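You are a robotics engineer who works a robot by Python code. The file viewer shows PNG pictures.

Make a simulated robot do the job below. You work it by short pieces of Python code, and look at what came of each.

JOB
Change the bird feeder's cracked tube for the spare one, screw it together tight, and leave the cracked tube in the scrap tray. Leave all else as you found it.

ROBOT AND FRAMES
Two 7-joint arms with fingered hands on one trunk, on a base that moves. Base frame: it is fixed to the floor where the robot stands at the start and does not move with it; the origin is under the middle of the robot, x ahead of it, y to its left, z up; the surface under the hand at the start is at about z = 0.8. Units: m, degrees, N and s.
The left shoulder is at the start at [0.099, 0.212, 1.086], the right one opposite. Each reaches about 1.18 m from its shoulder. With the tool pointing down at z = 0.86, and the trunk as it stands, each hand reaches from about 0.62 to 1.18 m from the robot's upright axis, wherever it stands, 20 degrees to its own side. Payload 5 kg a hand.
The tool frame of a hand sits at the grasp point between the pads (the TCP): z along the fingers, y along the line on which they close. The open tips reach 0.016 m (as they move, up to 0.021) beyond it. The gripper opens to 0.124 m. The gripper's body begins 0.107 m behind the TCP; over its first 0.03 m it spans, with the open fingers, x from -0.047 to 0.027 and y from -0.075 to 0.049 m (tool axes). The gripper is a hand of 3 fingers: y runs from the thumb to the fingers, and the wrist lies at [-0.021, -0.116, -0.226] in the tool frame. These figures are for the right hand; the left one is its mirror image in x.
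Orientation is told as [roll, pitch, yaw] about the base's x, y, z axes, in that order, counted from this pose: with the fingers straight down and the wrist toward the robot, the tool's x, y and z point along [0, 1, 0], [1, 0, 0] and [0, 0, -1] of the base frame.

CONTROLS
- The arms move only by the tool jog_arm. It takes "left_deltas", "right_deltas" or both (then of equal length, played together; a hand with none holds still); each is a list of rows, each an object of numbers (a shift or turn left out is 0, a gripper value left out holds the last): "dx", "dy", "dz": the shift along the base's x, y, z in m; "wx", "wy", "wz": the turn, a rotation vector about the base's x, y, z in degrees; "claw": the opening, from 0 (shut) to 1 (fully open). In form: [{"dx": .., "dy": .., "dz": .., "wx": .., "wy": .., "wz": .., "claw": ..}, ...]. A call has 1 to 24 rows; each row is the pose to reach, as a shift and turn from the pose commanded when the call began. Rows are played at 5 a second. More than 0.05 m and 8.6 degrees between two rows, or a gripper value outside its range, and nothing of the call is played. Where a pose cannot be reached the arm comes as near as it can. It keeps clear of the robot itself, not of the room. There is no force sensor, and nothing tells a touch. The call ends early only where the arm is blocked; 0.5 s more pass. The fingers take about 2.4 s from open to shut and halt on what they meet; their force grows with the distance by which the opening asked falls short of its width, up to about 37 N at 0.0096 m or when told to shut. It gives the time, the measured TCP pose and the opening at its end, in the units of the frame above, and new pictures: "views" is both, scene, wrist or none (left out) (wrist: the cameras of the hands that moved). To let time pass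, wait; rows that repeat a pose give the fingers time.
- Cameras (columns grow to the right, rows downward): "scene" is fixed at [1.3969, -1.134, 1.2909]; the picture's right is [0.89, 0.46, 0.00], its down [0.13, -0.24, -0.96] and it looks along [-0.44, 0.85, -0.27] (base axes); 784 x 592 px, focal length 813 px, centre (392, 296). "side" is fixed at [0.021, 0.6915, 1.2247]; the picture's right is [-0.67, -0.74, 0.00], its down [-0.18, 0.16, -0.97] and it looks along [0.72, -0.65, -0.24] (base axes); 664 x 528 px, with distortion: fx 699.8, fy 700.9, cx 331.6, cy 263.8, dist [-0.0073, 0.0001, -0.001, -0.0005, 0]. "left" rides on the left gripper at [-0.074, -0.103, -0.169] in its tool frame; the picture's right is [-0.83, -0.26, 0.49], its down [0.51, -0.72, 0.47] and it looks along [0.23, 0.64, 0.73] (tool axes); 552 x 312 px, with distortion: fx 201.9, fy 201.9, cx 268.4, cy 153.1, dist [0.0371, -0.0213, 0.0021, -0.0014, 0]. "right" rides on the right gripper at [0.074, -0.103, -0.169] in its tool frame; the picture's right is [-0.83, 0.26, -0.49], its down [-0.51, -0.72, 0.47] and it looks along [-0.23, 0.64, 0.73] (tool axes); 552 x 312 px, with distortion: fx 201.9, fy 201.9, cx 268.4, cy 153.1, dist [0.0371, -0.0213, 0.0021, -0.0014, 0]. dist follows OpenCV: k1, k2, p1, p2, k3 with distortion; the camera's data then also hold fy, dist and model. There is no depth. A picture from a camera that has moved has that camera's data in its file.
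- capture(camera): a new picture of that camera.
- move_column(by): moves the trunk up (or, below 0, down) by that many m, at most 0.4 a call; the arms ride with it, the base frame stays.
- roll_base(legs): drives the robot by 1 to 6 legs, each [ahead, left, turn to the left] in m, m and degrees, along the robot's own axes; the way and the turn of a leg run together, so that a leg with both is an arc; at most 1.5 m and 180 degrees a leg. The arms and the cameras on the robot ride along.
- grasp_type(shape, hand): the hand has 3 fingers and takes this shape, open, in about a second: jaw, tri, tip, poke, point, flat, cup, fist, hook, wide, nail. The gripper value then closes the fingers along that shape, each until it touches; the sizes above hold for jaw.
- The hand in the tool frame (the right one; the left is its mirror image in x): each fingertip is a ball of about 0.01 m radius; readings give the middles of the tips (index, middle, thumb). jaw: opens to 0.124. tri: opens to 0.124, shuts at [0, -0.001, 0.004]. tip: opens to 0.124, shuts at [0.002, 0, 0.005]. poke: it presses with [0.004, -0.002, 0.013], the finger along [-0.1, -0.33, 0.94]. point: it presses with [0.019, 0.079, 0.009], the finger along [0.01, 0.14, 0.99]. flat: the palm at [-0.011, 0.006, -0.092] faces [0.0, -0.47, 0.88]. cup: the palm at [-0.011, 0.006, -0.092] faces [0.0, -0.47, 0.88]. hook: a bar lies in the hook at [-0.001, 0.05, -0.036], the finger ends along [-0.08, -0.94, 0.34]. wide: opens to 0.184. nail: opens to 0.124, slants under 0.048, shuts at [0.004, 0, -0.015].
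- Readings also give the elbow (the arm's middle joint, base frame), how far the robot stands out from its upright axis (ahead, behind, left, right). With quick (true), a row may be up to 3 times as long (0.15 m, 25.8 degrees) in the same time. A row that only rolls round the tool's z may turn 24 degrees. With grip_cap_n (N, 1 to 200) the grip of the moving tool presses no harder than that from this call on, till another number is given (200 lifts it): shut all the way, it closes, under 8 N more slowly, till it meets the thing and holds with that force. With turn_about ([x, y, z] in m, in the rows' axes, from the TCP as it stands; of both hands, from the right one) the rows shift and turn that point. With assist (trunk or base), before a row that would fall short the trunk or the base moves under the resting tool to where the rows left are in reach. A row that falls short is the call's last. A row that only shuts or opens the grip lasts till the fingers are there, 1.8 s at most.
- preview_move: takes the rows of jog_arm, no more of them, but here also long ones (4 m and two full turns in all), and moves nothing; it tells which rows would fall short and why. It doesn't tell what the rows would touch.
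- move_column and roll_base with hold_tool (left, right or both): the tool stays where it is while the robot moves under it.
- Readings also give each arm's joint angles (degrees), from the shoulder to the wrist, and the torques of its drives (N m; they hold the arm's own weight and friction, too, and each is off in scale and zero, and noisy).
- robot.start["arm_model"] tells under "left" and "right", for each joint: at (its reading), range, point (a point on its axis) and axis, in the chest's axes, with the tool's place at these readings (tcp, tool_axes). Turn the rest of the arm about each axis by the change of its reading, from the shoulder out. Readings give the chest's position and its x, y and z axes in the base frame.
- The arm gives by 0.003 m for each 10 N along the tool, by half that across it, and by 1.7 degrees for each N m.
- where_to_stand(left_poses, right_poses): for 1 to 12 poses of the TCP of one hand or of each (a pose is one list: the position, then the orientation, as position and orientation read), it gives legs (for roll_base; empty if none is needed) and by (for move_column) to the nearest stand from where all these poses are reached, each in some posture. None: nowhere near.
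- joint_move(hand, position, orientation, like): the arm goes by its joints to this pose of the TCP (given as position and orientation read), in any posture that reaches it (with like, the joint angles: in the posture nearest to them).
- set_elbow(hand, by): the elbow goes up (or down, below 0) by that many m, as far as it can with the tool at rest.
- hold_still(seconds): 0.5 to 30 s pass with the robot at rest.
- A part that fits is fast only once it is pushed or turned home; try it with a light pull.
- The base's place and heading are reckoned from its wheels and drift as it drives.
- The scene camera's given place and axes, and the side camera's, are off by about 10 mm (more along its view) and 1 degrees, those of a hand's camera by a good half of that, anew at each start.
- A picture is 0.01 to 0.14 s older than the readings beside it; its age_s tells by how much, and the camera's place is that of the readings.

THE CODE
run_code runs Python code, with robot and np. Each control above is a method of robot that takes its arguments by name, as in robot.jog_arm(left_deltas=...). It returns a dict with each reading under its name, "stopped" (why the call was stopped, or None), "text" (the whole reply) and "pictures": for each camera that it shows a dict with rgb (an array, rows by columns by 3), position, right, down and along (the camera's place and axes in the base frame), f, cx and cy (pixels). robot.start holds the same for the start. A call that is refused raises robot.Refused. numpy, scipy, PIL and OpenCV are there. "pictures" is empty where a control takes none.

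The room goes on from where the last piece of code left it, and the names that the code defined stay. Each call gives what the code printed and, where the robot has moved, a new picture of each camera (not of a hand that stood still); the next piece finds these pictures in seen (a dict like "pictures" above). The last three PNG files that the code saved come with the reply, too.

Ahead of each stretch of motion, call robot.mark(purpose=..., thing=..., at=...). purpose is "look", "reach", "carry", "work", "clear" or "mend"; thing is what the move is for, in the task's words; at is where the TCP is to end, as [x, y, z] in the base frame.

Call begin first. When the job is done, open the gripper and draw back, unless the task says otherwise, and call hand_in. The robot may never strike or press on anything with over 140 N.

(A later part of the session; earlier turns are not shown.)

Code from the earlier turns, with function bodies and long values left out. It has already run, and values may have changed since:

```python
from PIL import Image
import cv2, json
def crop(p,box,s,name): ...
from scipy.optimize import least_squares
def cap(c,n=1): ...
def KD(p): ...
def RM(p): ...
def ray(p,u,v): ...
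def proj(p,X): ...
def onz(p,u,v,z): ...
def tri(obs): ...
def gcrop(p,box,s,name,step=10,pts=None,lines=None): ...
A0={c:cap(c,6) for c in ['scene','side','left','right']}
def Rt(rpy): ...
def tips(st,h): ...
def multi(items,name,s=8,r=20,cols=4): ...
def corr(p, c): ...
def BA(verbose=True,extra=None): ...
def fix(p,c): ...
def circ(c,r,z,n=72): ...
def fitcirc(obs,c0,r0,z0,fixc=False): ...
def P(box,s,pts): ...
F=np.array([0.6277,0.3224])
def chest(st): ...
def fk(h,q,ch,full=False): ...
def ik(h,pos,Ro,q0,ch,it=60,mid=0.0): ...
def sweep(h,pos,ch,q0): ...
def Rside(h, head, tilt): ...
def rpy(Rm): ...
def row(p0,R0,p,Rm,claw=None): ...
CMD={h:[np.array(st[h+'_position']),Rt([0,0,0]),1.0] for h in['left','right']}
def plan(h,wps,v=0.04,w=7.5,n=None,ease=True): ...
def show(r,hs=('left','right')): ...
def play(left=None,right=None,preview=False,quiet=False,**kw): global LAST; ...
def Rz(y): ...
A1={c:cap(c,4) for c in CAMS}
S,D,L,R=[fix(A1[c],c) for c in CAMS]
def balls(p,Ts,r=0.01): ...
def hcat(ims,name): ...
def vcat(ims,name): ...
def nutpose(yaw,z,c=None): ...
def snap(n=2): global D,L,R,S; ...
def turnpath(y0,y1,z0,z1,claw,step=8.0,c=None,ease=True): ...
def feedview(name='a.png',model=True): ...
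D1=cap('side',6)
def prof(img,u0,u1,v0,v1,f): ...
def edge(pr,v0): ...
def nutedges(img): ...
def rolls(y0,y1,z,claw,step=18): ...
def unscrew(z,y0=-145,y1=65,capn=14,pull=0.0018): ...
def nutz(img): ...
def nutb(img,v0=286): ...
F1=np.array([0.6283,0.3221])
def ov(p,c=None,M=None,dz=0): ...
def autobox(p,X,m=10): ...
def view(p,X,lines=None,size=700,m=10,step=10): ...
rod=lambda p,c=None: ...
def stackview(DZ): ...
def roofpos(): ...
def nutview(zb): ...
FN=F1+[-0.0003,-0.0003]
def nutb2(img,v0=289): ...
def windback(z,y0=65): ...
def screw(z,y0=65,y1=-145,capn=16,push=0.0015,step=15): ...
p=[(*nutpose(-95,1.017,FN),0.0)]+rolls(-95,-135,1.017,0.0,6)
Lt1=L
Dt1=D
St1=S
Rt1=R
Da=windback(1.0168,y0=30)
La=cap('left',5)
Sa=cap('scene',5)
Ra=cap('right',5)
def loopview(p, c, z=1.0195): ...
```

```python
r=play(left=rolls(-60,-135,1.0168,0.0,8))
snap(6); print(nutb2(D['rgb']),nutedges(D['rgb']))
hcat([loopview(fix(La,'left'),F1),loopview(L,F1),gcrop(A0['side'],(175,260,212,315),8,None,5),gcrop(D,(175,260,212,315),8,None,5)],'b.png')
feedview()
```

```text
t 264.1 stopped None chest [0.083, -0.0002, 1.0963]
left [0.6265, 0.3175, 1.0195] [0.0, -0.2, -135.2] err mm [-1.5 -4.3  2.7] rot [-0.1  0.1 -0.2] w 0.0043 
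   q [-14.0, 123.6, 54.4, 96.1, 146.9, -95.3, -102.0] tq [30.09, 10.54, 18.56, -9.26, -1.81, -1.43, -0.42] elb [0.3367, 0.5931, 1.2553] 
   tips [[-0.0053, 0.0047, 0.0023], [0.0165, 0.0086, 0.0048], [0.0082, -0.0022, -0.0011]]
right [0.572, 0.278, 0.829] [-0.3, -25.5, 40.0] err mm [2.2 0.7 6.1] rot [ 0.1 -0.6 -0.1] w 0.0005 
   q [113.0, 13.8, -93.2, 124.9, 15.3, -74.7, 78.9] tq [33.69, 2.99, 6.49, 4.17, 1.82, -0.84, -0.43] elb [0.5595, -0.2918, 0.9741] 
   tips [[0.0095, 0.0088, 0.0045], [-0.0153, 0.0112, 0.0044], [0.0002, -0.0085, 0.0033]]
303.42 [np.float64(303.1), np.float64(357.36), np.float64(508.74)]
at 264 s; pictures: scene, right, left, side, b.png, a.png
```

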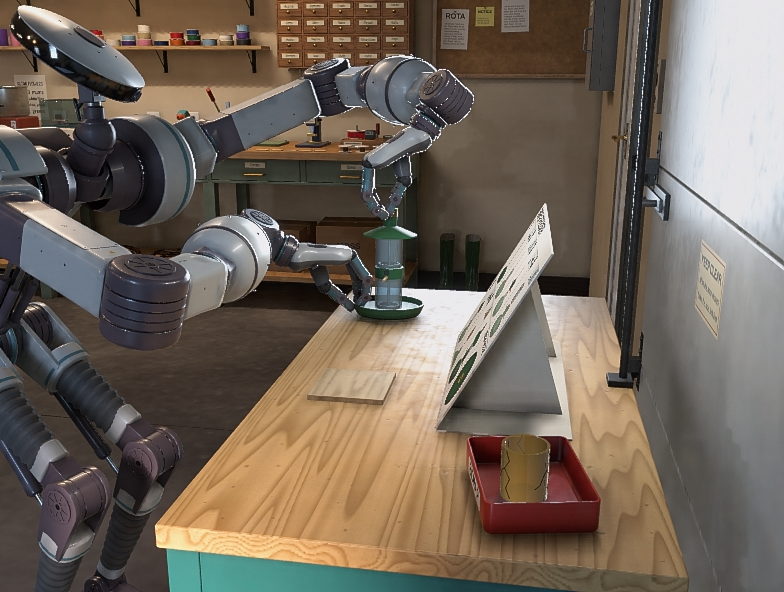

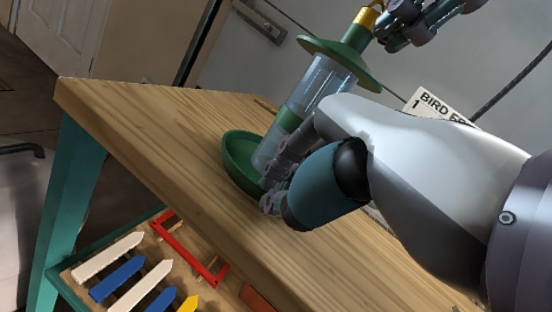

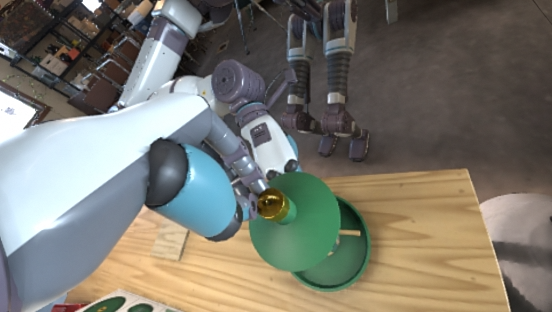

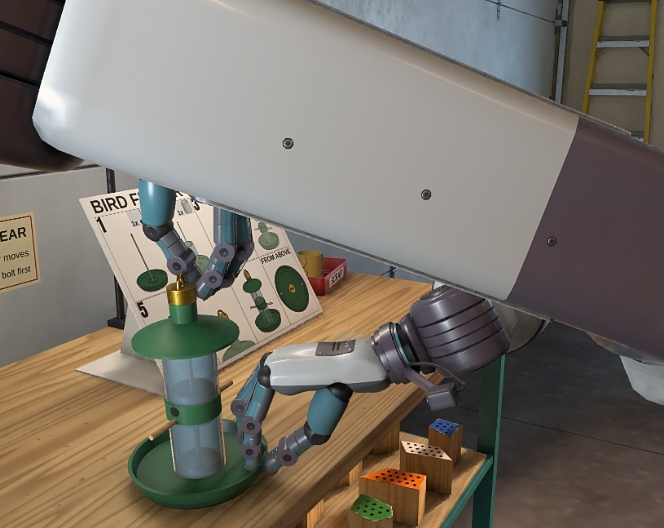

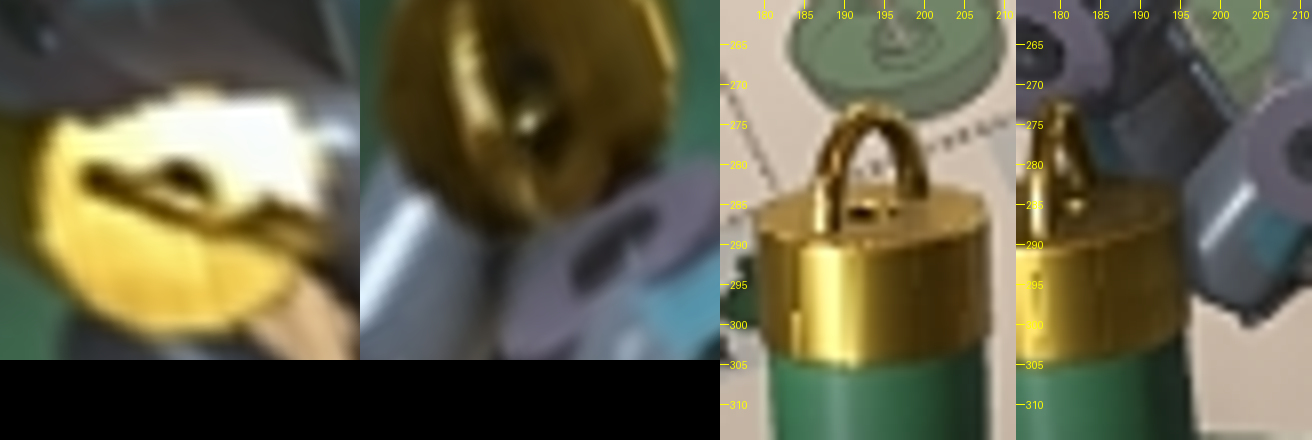

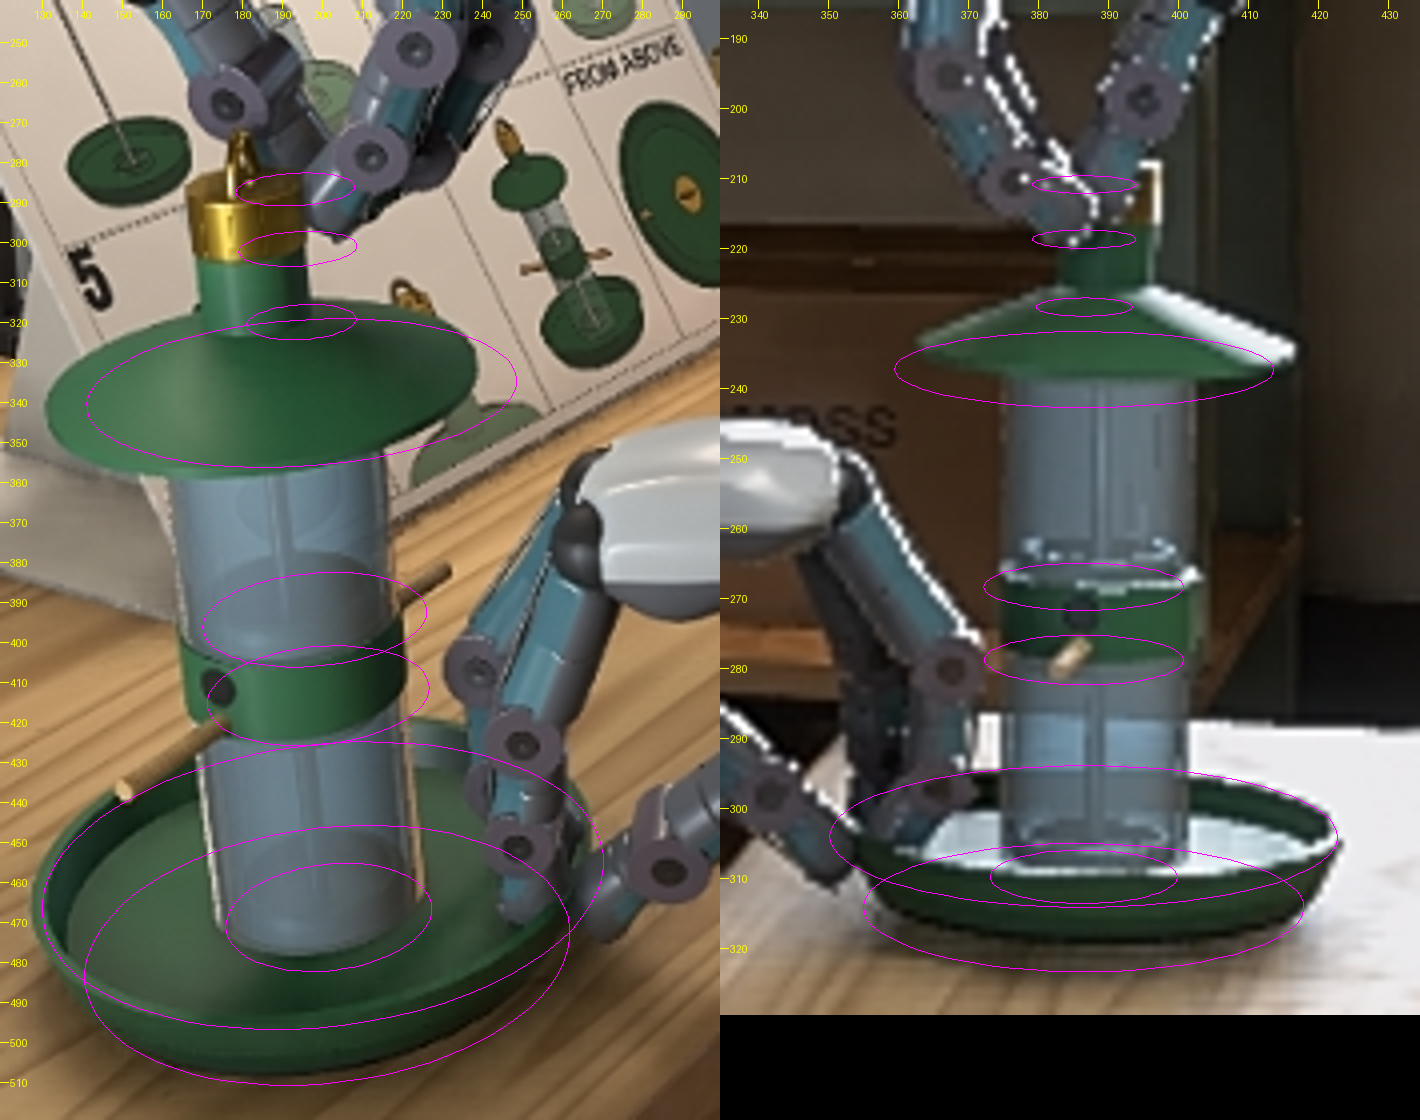

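```python
robot.mark(purpose='mend',thing="let the leaning bird feeder settle after the fingers slipped off the nut",at=list(CMD['left'][0]))
p0,R0,_=CMD['left']
r=play(left=[(p0,R0,c) for c in [0.07,0.11,0.15,0.19,0.23,0.27,0.31,0.36]])
snap(6); print(nutb2(D['rgb']),nutedges(D['rgb']))
hcat([loopview(L,F1),gcrop(A0['side'],(175,260,212,315),10,None,5),gcrop(D,(175,260,212,315),10,None,5)],'b.png')
feedview()
```

```text
t 268.0 stopped None chest [0.0793, -0.0025, 1.0969]
left [0.6219, 0.3111, 1.0267] [0.0, 1.3, -135.9] err mm [ -6.1 -10.7   9.9] rot [ 0.9 -0.9 -0.9] w 0.0592 
   q [-13.2, 123.9, 54.5, 96.9, 146.2, -95.2, -101.6] tq [23.67, 5.94, 10.34, -14.8, -6.57, -1.05, -0.45] elb [0.3317, 0.5931, 1.2577] 
   tips [[-0.0086, 0.0323, 0.0046], [0.0167, 0.032, 0.0051], [0.0003, -0.035, 0.0039]]
right [0.5734, 0.2785, 0.8435] [-0.8, -27.0, 40.2] err mm [ 3.6  1.2 20.6] rot [ 0.7 -2.  -0.2] w 0.0027 
   q [113.6, 13.7, -92.7, 125.1, 14.7, -74.9, 78.8] tq [18.54, 5.42, -9.88, 4.46, 7.97, -1.98, -0.66] elb [0.5598, -0.2881, 0.9789] 
   tips [[0.0098, 0.0138, 0.0063], [-0.0152, 0.0161, 0.0047], [0.0016, -0.0028, 0.0016]]
292.35 [np.float64(308.07), np.float64(356.22), np.float64(510.86)]
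at 272 s; pictures: scene, right, left, side, b.png, a.png
```

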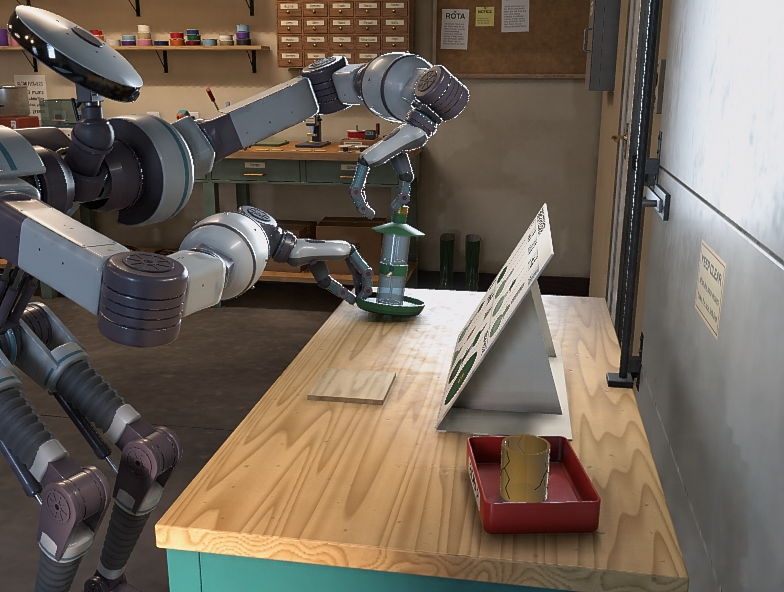

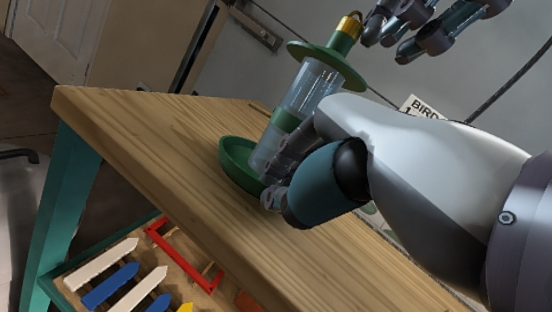

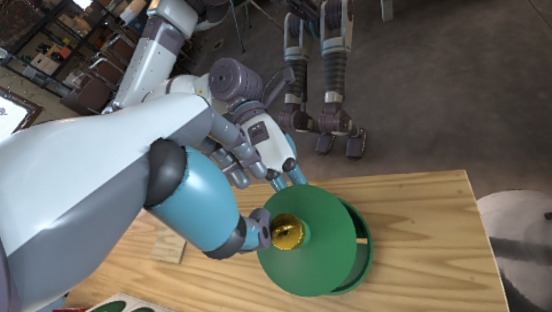

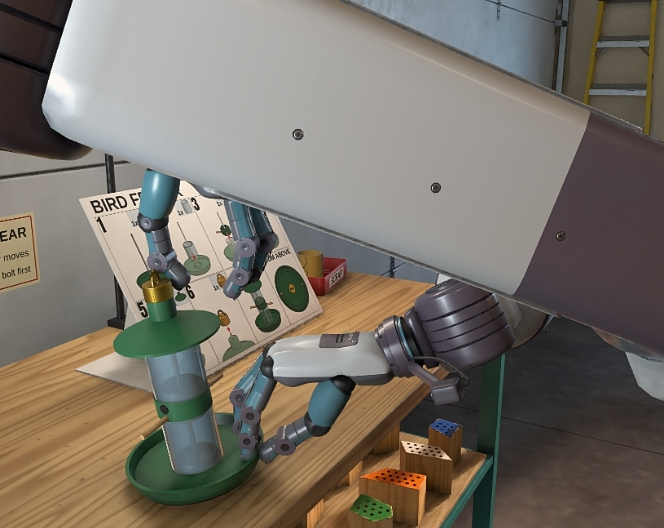

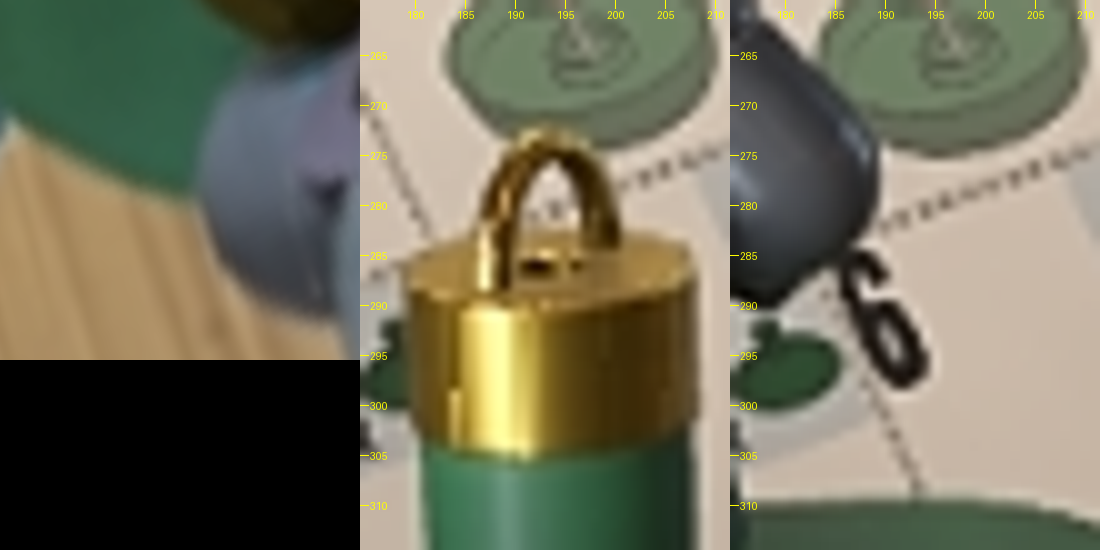

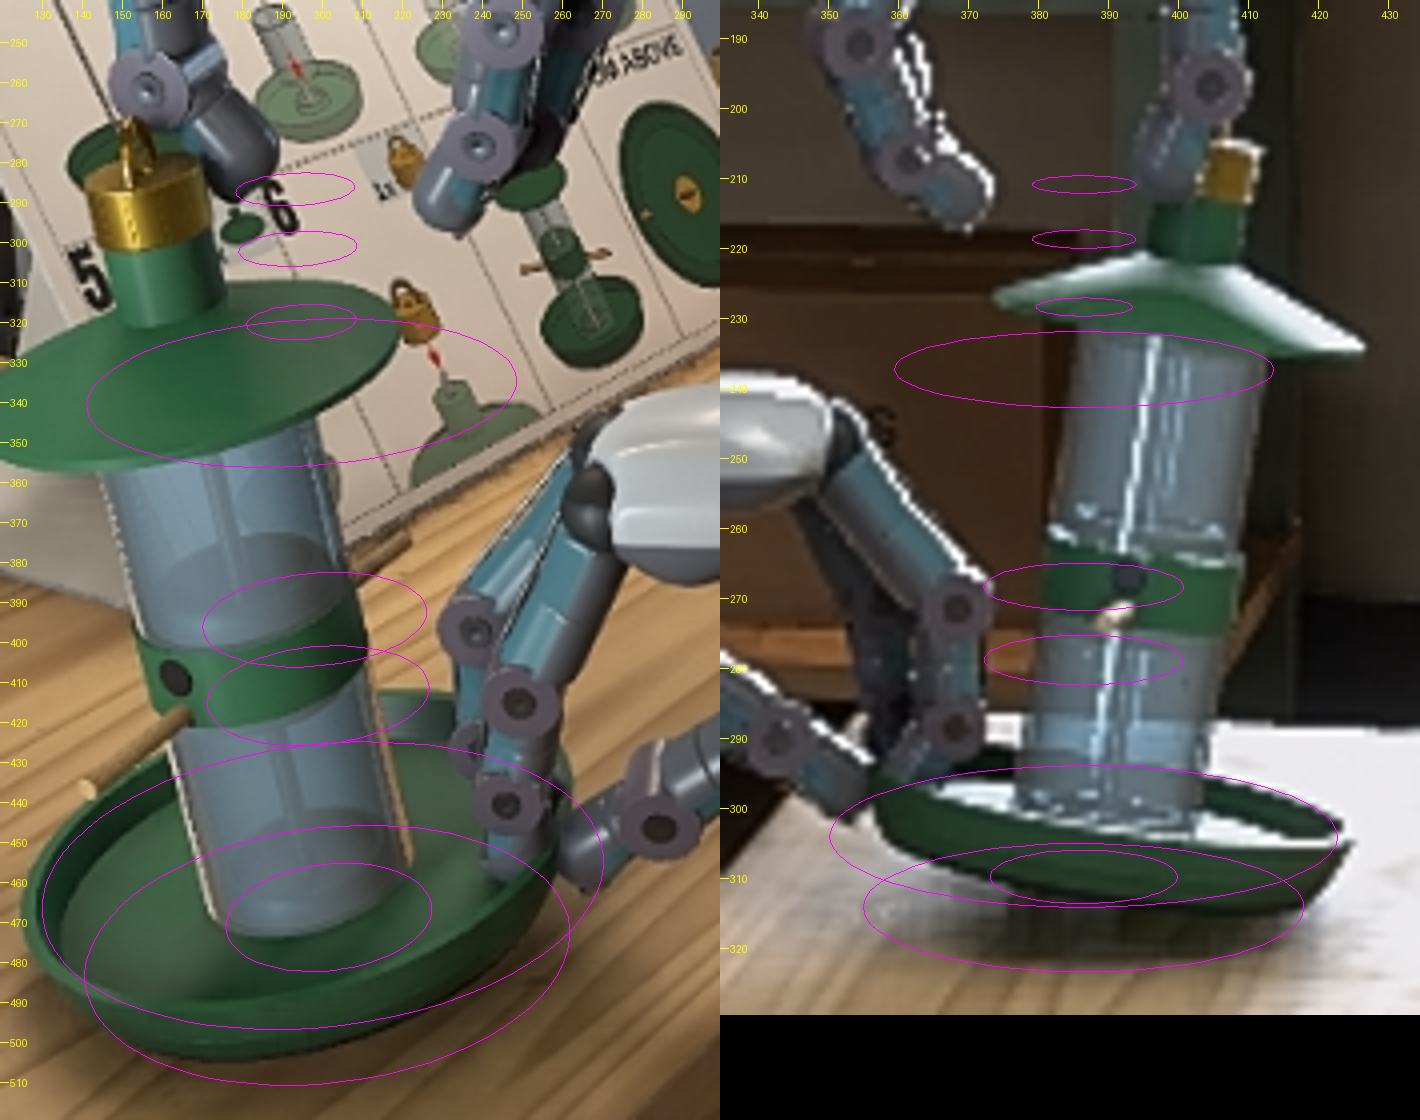

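```python
dv=np.array([np.cos(np.radians(240)),np.sin(np.radians(240)),0])
robot.mark(purpose='mend',thing="draw the thumb off the nut so the bird feeder comes upright",at=list(p0+0.06*dv+[0,0,0.022]))
steps=[(0.006,0,0.33),(0.012,0,0.30),(0.018,0,0.27),(0.024,0,0.24),(0.029,0,0.22),(0.034,0.001,0.2),(0.039,0.002,0.2),(0.044,0.004,0.2),(0.049,0.007,0.2),(0.054,0.013,0.2),(0.058,0.02,0.2),(0.06,0.026,0.2)]
r=play(left=[(p0+a*dv+[0,0,b],R0,c) for a,b,c in steps])
snap(6); print(nutb2(D['rgb']),nutedges(D['rgb']))
hcat([gcrop(A0['side'],(175,260,212,315),10,None,5),gcrop(D,(175,260,212,315),10,None,5)],'b.png')
feedview()
```

```text
t 275.2 stopped None chest [0.0832, -0.0004, 1.0961]
left [0.5979, 0.2691, 1.0432] [0.0, 0.2, -134.9] err mm [-0.1 -0.7  0.4] rot [ 0.1 -0.1  0.1] w 0.0257 
   q [-11.1, 124.7, 55.8, 102.0, 149.4, -91.9, -95.7] tq [29.35, 13.09, 20.85, -6.21, 0.74, -0.37, -0.36] elb [0.3319, 0.5872, 1.2699] 
   tips [[-0.0089, 0.0228, 0.0047], [0.0155, 0.0222, 0.0037], [-0.001, -0.0237, 0.0032]]
right [0.5721, 0.277, 0.8222] [0.2, -25.0, 40.1] err mm [ 2.3 -0.3 -0.7] rot [0.1 0.1 0.2] w 0.0 
   q [112.6, 14.1, -93.5, 125.0, 15.1, -74.3, 79.1] tq [42.18, -0.13, 18.01, 2.35, -1.92, 0.36, -0.06] elb [0.561, -0.292, 0.971] 
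   tips [[0.0078, 0.0097, 0.0055], [-0.0153, 0.0115, 0.005], [0.001, -0.0074, 0.002]]
305.01 [np.float64(304.75), np.float64(357.17), np.float64(510.27)]
at 275 s; pictures: scene, right, left, side, b.png, a.png
```

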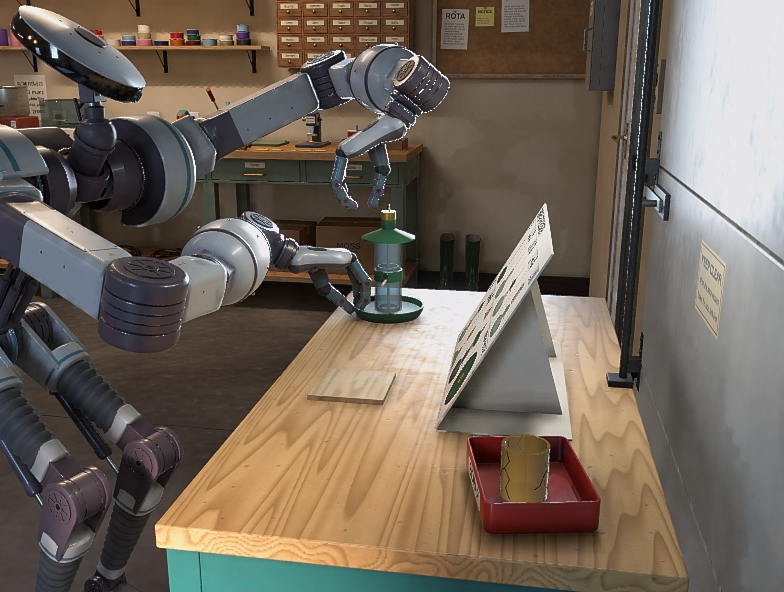

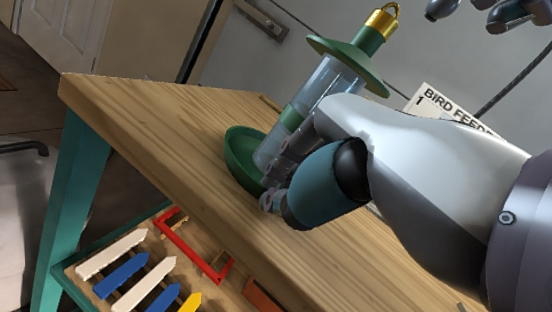

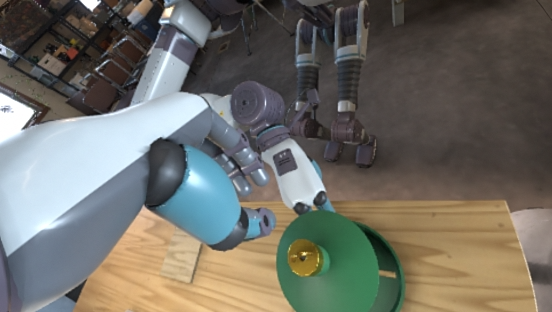

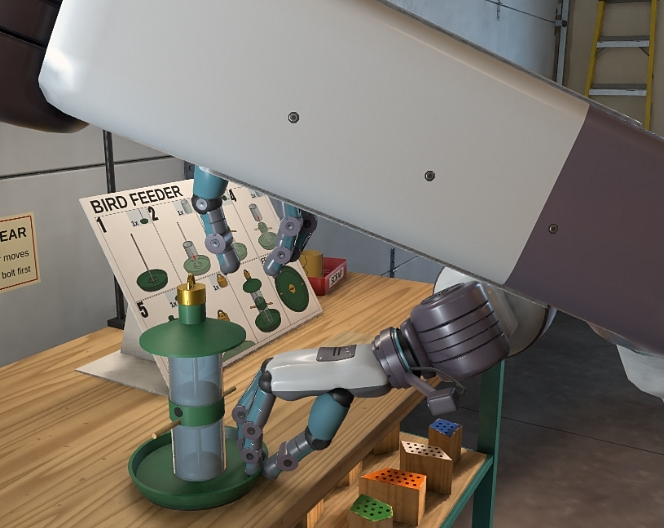

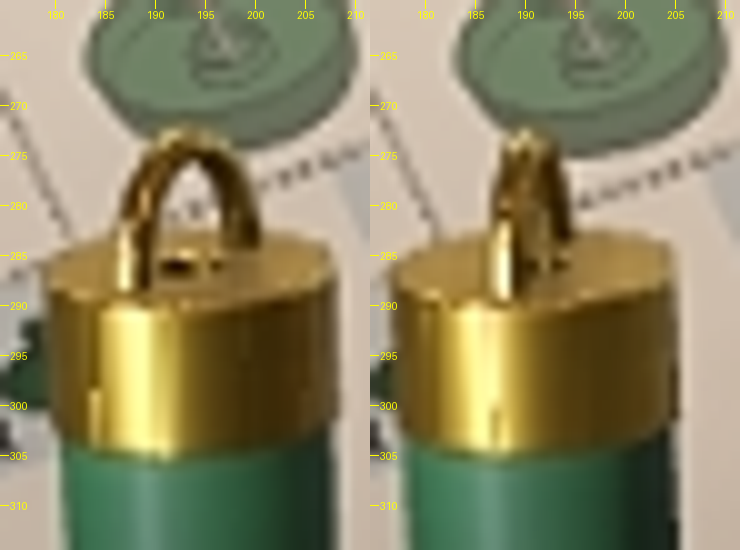

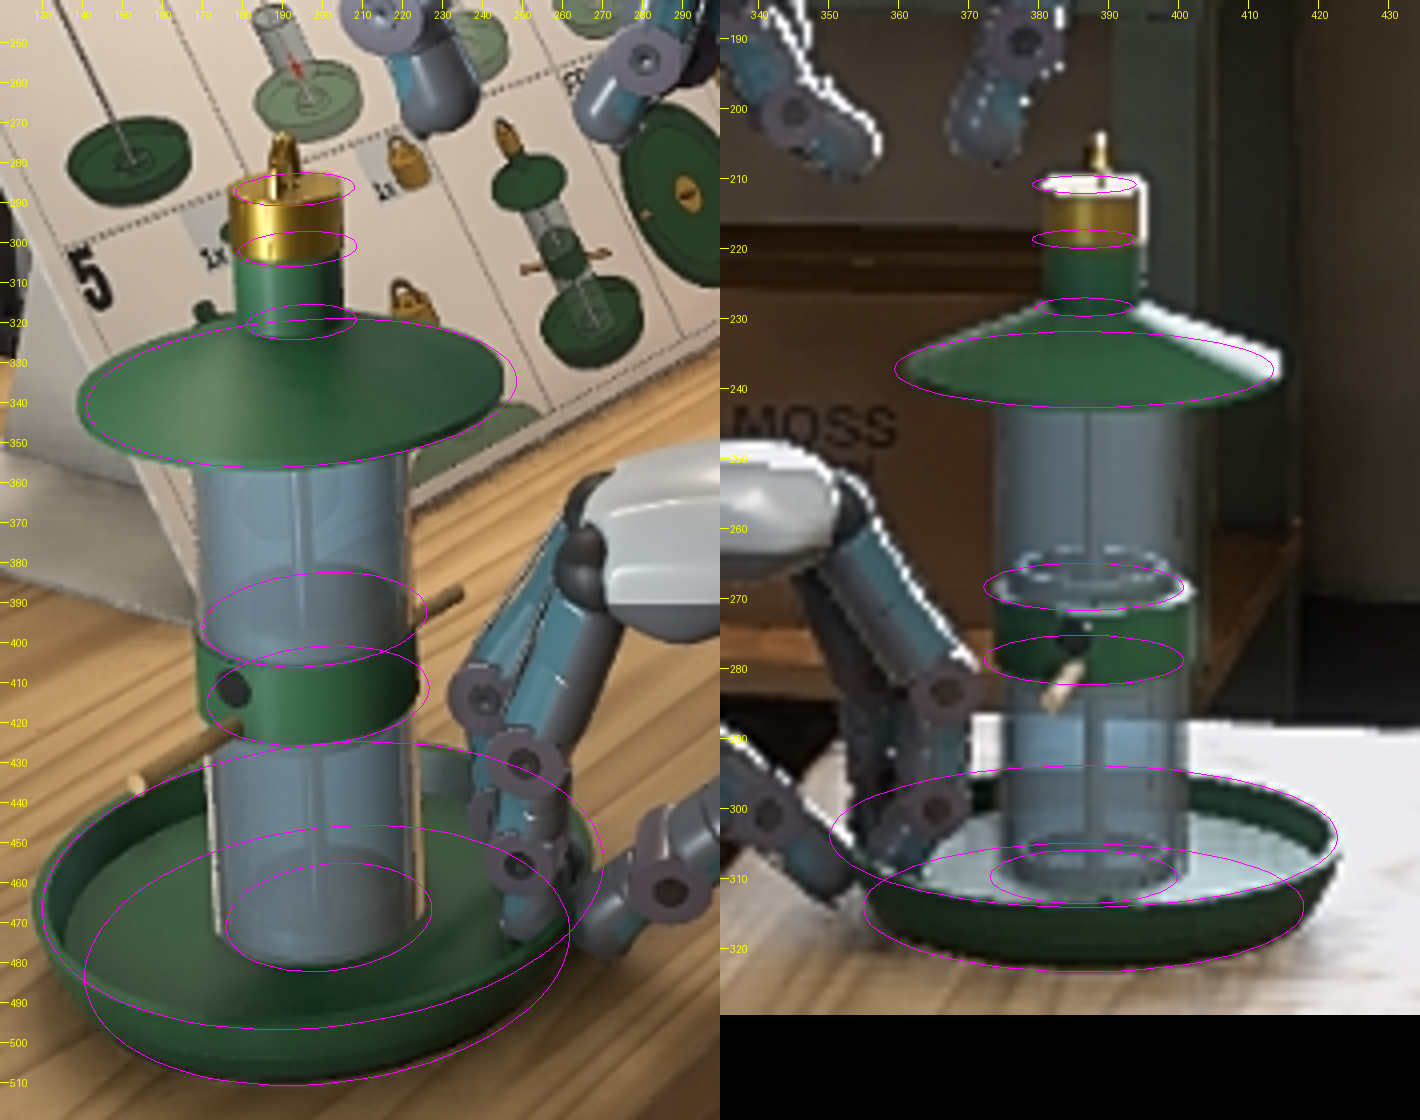

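```python
Dn=cap('side',14); 
from scipy.ndimage import shift as nshift, map_coordinates
def reg(a,b,box,mask=None,x0=(0,0)):
    a=a.astype(float);b=b.astype(float); u0,v0,u1,v1=box; vv,uu=np.mgrid[v0:v1,u0:u1]
    A=np.stack([a[v0:v1,u0:u1,k] for k in range(3)],-1)
    def res(x):
        B=np.stack([map_coordinates(b[...,k],[vv+x[1],uu+x[0]],order=3,prefilter=False) for k in range(3)],-1)
        A2=np.stack([map_coordinates(a[...,k],[vv,uu],order=3,prefilter=False) for k in range(3)],-1)
        return (B*x[2]-A2).ravel()
    s=least_squares(res,[x0[0],x0[1],1],loss='soft_l1',f_scale=5); return s.x.round(2)
a0=A0['side']['rgb']
for nm,im,du in [('now',Dn['rgb'],-2.7),('Da',Da['rgb'],0),('Dt1',Dt1['rgb'],0),('D1',D1['rgb'],-0.5)]:
    print(nm,'nut top front',reg(a0,im,(183,288,202,294),x0=(du,0)),'nut foot',reg(a0,im,(183,300,201,309),x0=(du,0)),'neck foot',reg(a0,im,(180,316,210,327),x0=(du,0)),'roof',reg(a0,im,(178,350,216,360),x0=(du,0)),'ring',reg(a0,im,(174,402,190,420),x0=(du,0)))
snap(6)
hcat([gcrop(L,(280,230,335,285),10,None),gcrop(R,(355,0,410,50),11,None)],'a.png')
```

```text
now nut top front [-2.41  0.1   0.97] nut foot [-2.69 -0.15  1.02] neck foot [-2.78  0.06  1.01] roof [-2.38  0.    1.01] ring [-2.42 -0.09  0.99]
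Da nut top front [ 0.57 -0.19  0.99] nut foot [ 0.15 -0.27  1.01] neck foot [0.3  0.02 1.05] roof [ 0.34 -0.18  1.03] ring [ 0.9  -0.02  0.98]
Dt1 nut top front [ 0.57 -0.28  1.  ] nut foot [ 0.39 -0.39  1.02] neck foot [0.34 0.01 1.04] roof [ 0.35 -0.21  1.05] ring [ 0.97 -0.09  0.99]
D1 nut top front [ 0.24 -0.33  1.07] nut foot [ 0.06 -0.46  1.1 ] neck foot [-0.73 -0.1   1.  ] roof [-0.53 -0.24  1.03] ring [-2.1  -0.14  1.01]
at 275 s; pictures: a.png
```

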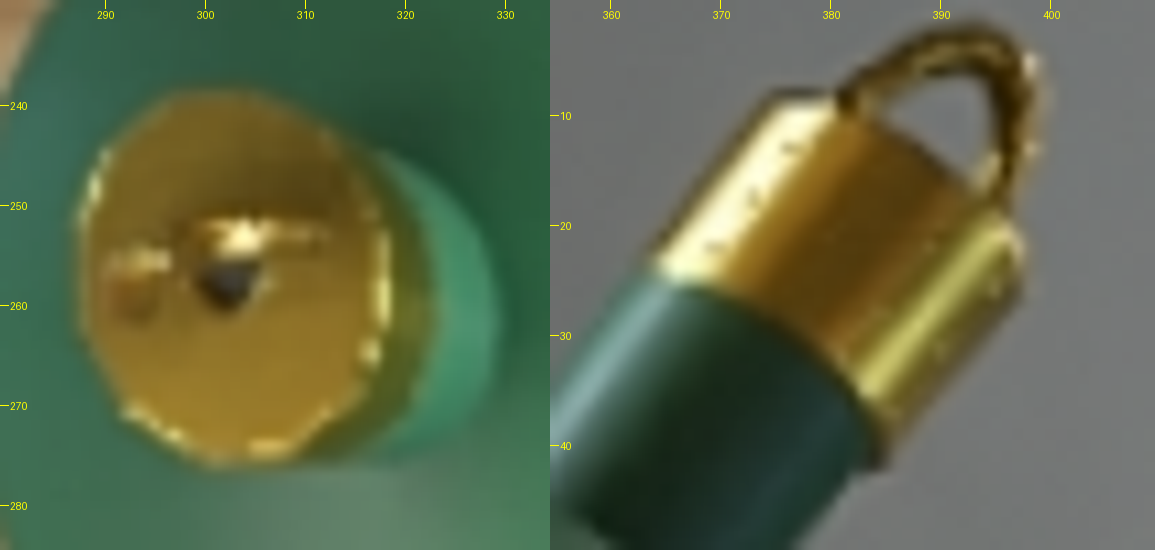

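```python
X,e=tri([(L,302.7,257.6),(D,191.0,286.3),(S,387.8,210.6)]); print(X,e,onz(L,302.7,257.6,1.0192))
F2=X[:2].copy(); assert np.linalg.norm(F2-F1)<0.007
NOFF=np.array([0.003,0.0008,0]); FN=F2
robot.mark(purpose='reach',thing="bird feeder's nut",at=[*F2,1.0165])
pa,Ra_=nutpose(-100,1.056,F2); pb,_=nutpose(-100,1.0163,F2)
pl=plan('left',[(CMD['left'][0]+[0.003,0.005,0.013],Rz(-128),0.3),(pa,Ra_,0.38),(pb+[0,0,0.02],Ra_,0.38),(pb,Ra_,0.36)],v=0.016)
r=play(left=pl)
snap(4); L0=L
hcat([loopview(L,F2),gcrop(L,(230,165,295,230),6,None,lines=ov(L,F2,[(0.0148,1.0192)])),gcrop(R,(345,0,420,55),6,None)],'b.png')
```

```text
[0.63041674 0.32306889 1.01943306] [array([0.4, 0.1]), array([ 0.4, -0.4]), array([0.1, 0.1])] [0.63049161 0.32260042 1.0192    ]
t 277.5 stopped None chest [0.0832, -0.0004, 1.0961]
left [0.629, 0.3226, 1.0181] [-0.2, 0.2, -100.1] err mm [ 1.4 -1.8  1.8] rot [ 0.2  0.2 -0.1] w 0.0458 
   q [-6.5, 115.7, 49.0, 102.5, 144.0, -77.0, -73.5] tq [26.36, 18.86, 21.37, -4.96, 0.81, 0.44, -0.44] elb [0.2724, 0.63, 1.2385] 
   tips [[-0.0088, 0.0322, 0.0043], [0.0159, 0.0323, 0.0054], [-0.0005, -0.0343, 0.0029]]
right [0.5722, 0.2767, 0.8224] [0.2, -25.2, 39.9] err mm [ 2.4 -0.6 -0.5] rot [ 0.3 -0.  -0. ] w 0.0 
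   q [112.6, 14.1, -93.5, 125.1, 15.0, -74.5, 79.1] tq [41.82, -1.43, 15.63, 4.18, -1.69, 0.55, -0.12] elb [0.5562, -0.2921, 0.9702] 
   tips [[0.0084, 0.0099, 0.0045], [-0.0153, 0.0107, 0.0045], [0.001, -0.0074, 0.002]]
at 278 s; pictures: scene, left, side, b.png
```

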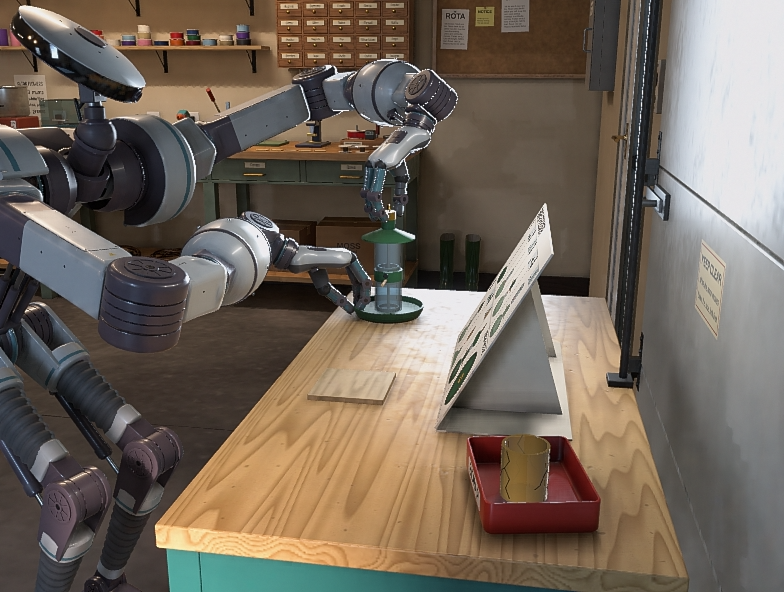

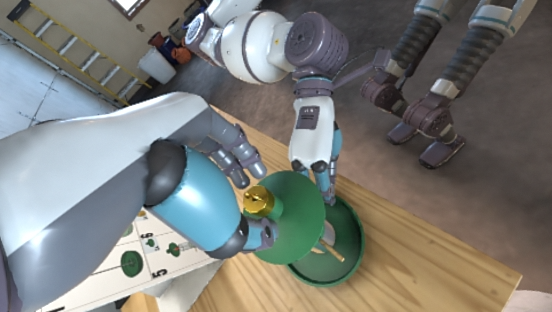

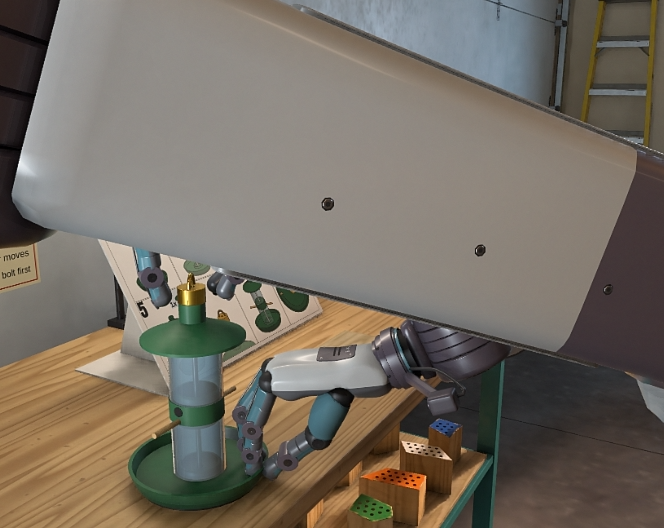

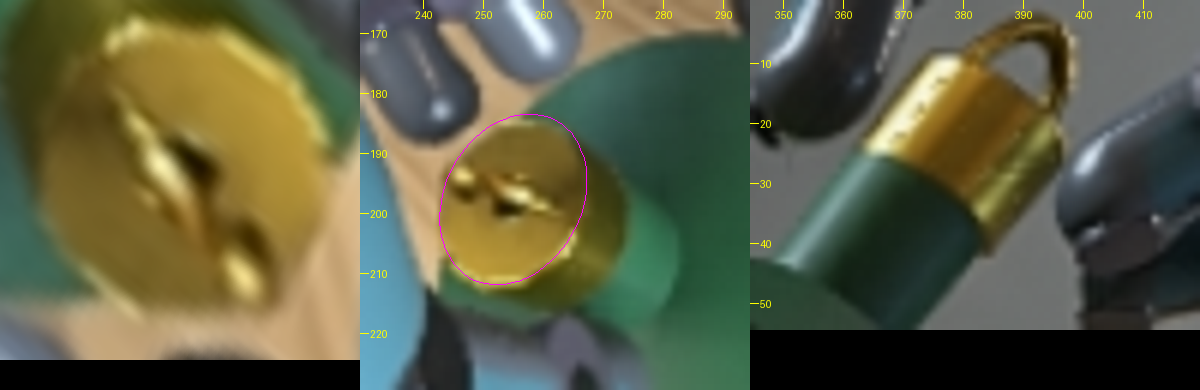

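```python
CMD['left'][0]=CMD['left'][0]+[0.001,-0.0013,0.0012]
robot.mark(purpose='work',thing="tighten the bird feeder's nut",at=[*F2,1.0163])
r=play(left=[(pb,Ra_,0.33),(pb,Ra_,0.0)],grip_cap_n=24,quiet=True); show(r,['left'])
Lg=fix(cap('left',4),'left'); Dg=cap('side',6)
r=play(left=turnpath(-100,-132,1.0163,1.0163,0.0,step=6,c=F2))
snap(6)
hcat([loopview(Lg,F2),loopview(L,F2),gcrop(Dg,(172,262,209,312),9,None,5),gcrop(D,(172,262,209,312),9,None,5)],'b.png')
feedview()
```

```text
t 279.6 stopped None chest [0.0831, -0.0003, 1.0961]
left [0.6265, 0.3252, 1.0138] [-0.2, 0.1, -100.1] err mm [-1.1  0.8 -2.5] rot [ 0.1  0.2 -0.1] w 0.0221 
   q [-6.5, 115.3, 48.9, 102.7, 143.9, -77.0, -73.7] tq [27.26, 18.49, 23.43, -5.83, 0.68, 0.65, -0.29] elb [0.2741, 0.6338, 1.2367] 
   tips [[-0.0082, 0.0184, 0.0047], [0.0158, 0.0187, 0.0035], [0.0002, -0.0212, 0.0028]]
t 281.5 stopped None chest [0.0829, -0.0001, 1.0961]
left [0.6273, 0.3275, 1.0159] [-0.1, 0.2, -131.6] err mm [-1.4  1.8 -0.4] rot [ 0.2 -0.1  0.4] w 0.0204 
   q [-12.9, 122.4, 53.2, 96.4, 146.6, -93.8, -100.0] tq [30.11, 14.98, 21.36, -5.55, 0.54, -0.33, -0.6] elb [0.325, 0.5954, 1.2519] 
   tips [[-0.0098, 0.0174, 0.0045], [0.0158, 0.0187, 0.0035], [-0.0068, -0.0187, 0.0033]]
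right [0.5702, 0.2774, 0.8237] [0.2, -25.2, 39.9] err mm [0.4 0.1 0.8] rot [ 0.3 -0.  -0. ] w 0.0 
   q [112.6, 14.0, -93.5, 125.1, 15.0, -74.5, 79.1] tq [41.68, 2.47, 15.47, 0.52, -1.66, 0.13, -0.09] elb [0.5563, -0.2944, 0.9727] 
   tips [[0.0084, 0.0099, 0.0045], [-0.0137, 0.0124, 0.0049], [0.001, -0.0074, 0.002]]
at 281 s; pictures: scene, left, side, b.png, a.png
```

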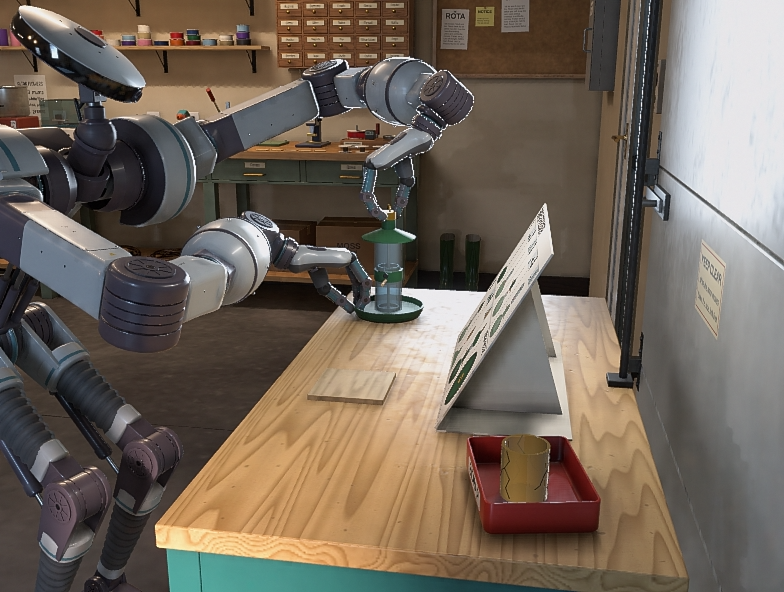

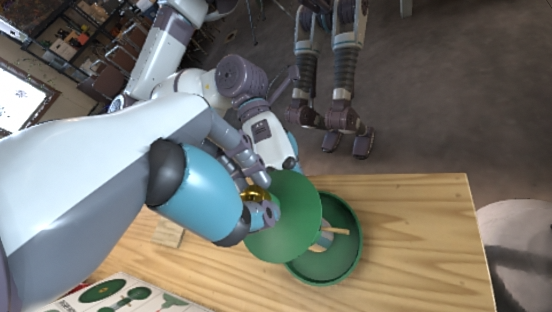

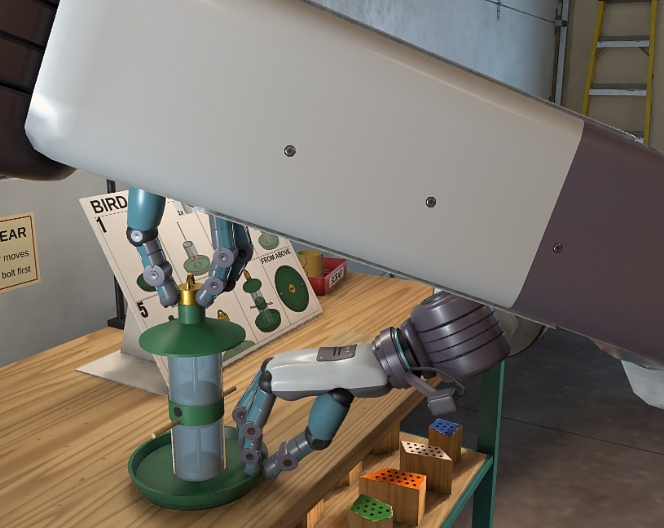

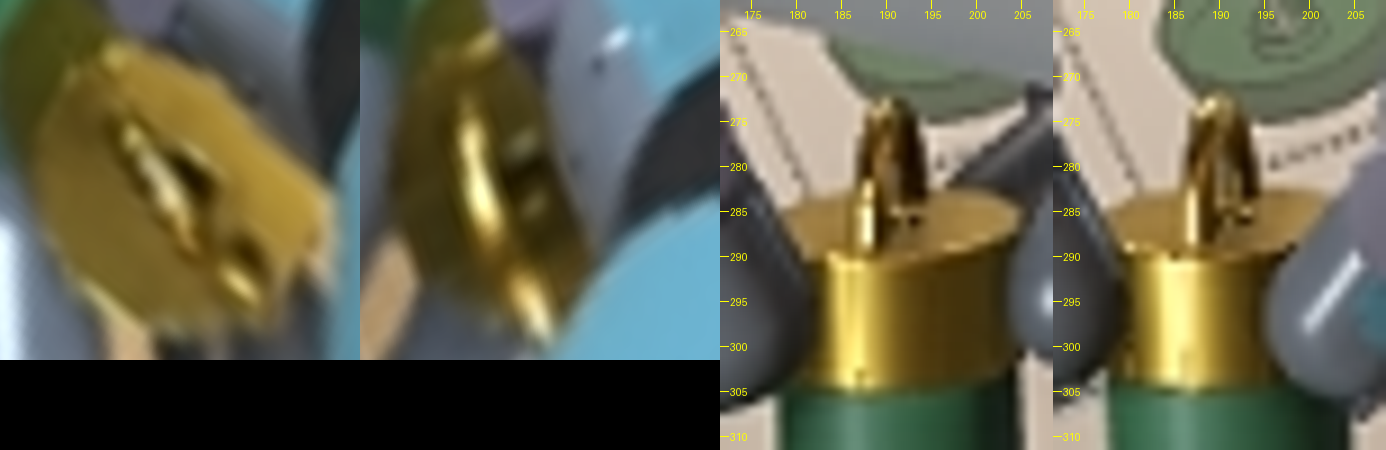

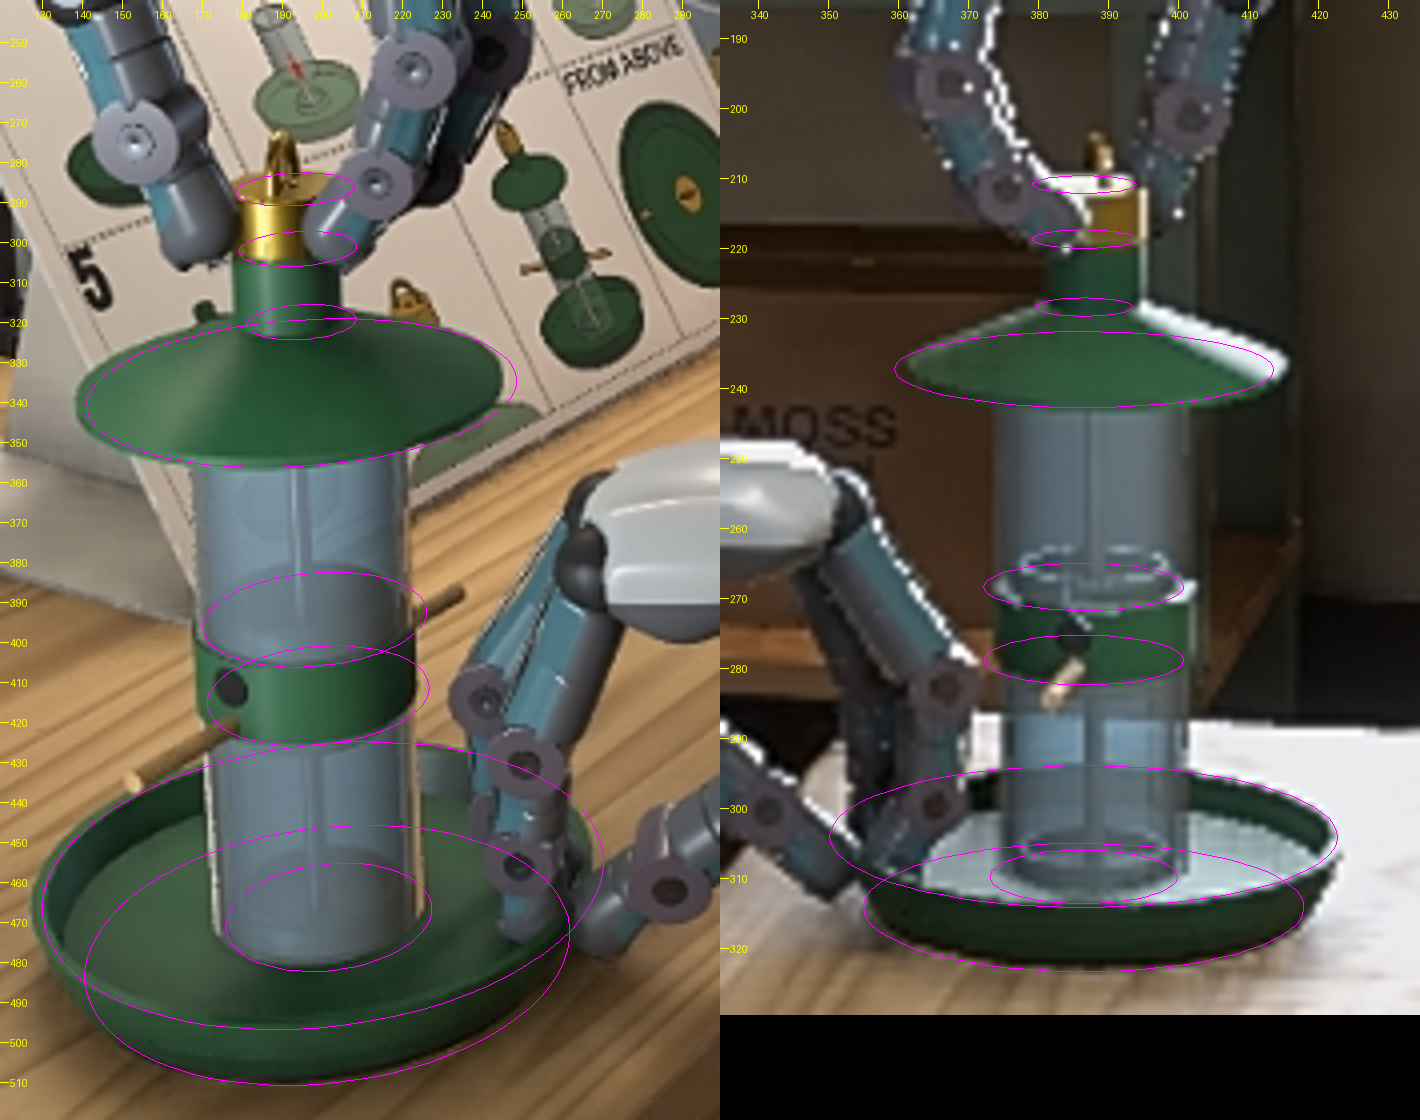

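```python
NOFF=np.array([0.002,0.0006,0])
p=[(CMD['left'][0],CMD['left'][1],0.35)]+turnpath(-132,-104,1.0168,1.0168,0.35,step=8,c=F2)
r=play(left=p,quiet=True); Dg=cap('side',8); Rg=cap('right',6); show(r,['left'])
r=play(left=[(CMD['left'][0],CMD['left'][1],0.0)]+turnpath(-104,-124,1.0168,1.0168,0.0,step=5,c=F2),grip_cap_n=37)
snap(8)
hcat([gcrop(Dn,(172,262,209,312),9,None,5),gcrop(Dg,(172,262,209,312),9,None,5),gcrop(D,(172,262,209,312),9,None,5),gcrop(L,(230,165,295,230),6,None)],'b.png')
feedview()
```

```text
t 284.2 stopped None chest [0.0831, -0.0002, 1.0961]
left [0.6274, 0.3257, 1.016] [-0.1, -0.3, -104.1] err mm [-1.2  1.6 -0.8] rot [-0.3  0.2 -0.1] w 0.0438 
   q [-7.6, 116.2, 49.5, 101.6, 145.0, -79.0, -77.3] tq [26.64, 18.17, 20.85, -5.23, 0.78, 0.17, -0.39] elb [0.2787, 0.6332, 1.2382] 
   tips [[-0.0077, 0.0308, 0.0046], [0.0152, 0.0313, 0.005], [-0.0003, -0.0327, 0.0029]]
t 286.7 stopped None chest [0.0829, -0.0002, 1.0961]
left [0.6283, 0.3269, 1.0152] [-0.2, -0.1, -123.9] err mm [-0.8  2.2 -1.6] rot [0.  0.2 0.1] w 0.0201 
   q [-11.8, 120.9, 52.2, 97.3, 147.0, -89.9, -93.9] tq [30.7, 16.66, 22.63, -5.89, 1.01, 0.27, -0.43] elb [0.3143, 0.6103, 1.2463] 
   tips [[-0.007, 0.018, 0.0043], [0.0169, 0.0181, 0.0039], [-0.0041, -0.0203, 0.0029]]
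right [0.5691, 0.2776, 0.8215] [0.1, -25.0, 40.1] err mm [-0.7  0.3 -1.4] rot [0.1 0.1 0.1] w 0.0 
   q [112.6, 14.1, -93.5, 125.1, 15.1, -74.3, 79.1] tq [42.91, 1.76, 16.35, 0.38, -2.02, -0.3, -0.04] elb [0.5578, -0.2915, 0.9693] 
   tips [[0.0029, 0.0096, 0.0046], [-0.0168, 0.0122, 0.0057], [-0.0008, -0.0059, 0.002]]
at 287 s; pictures: scene, left, side, b.png, a.png
```

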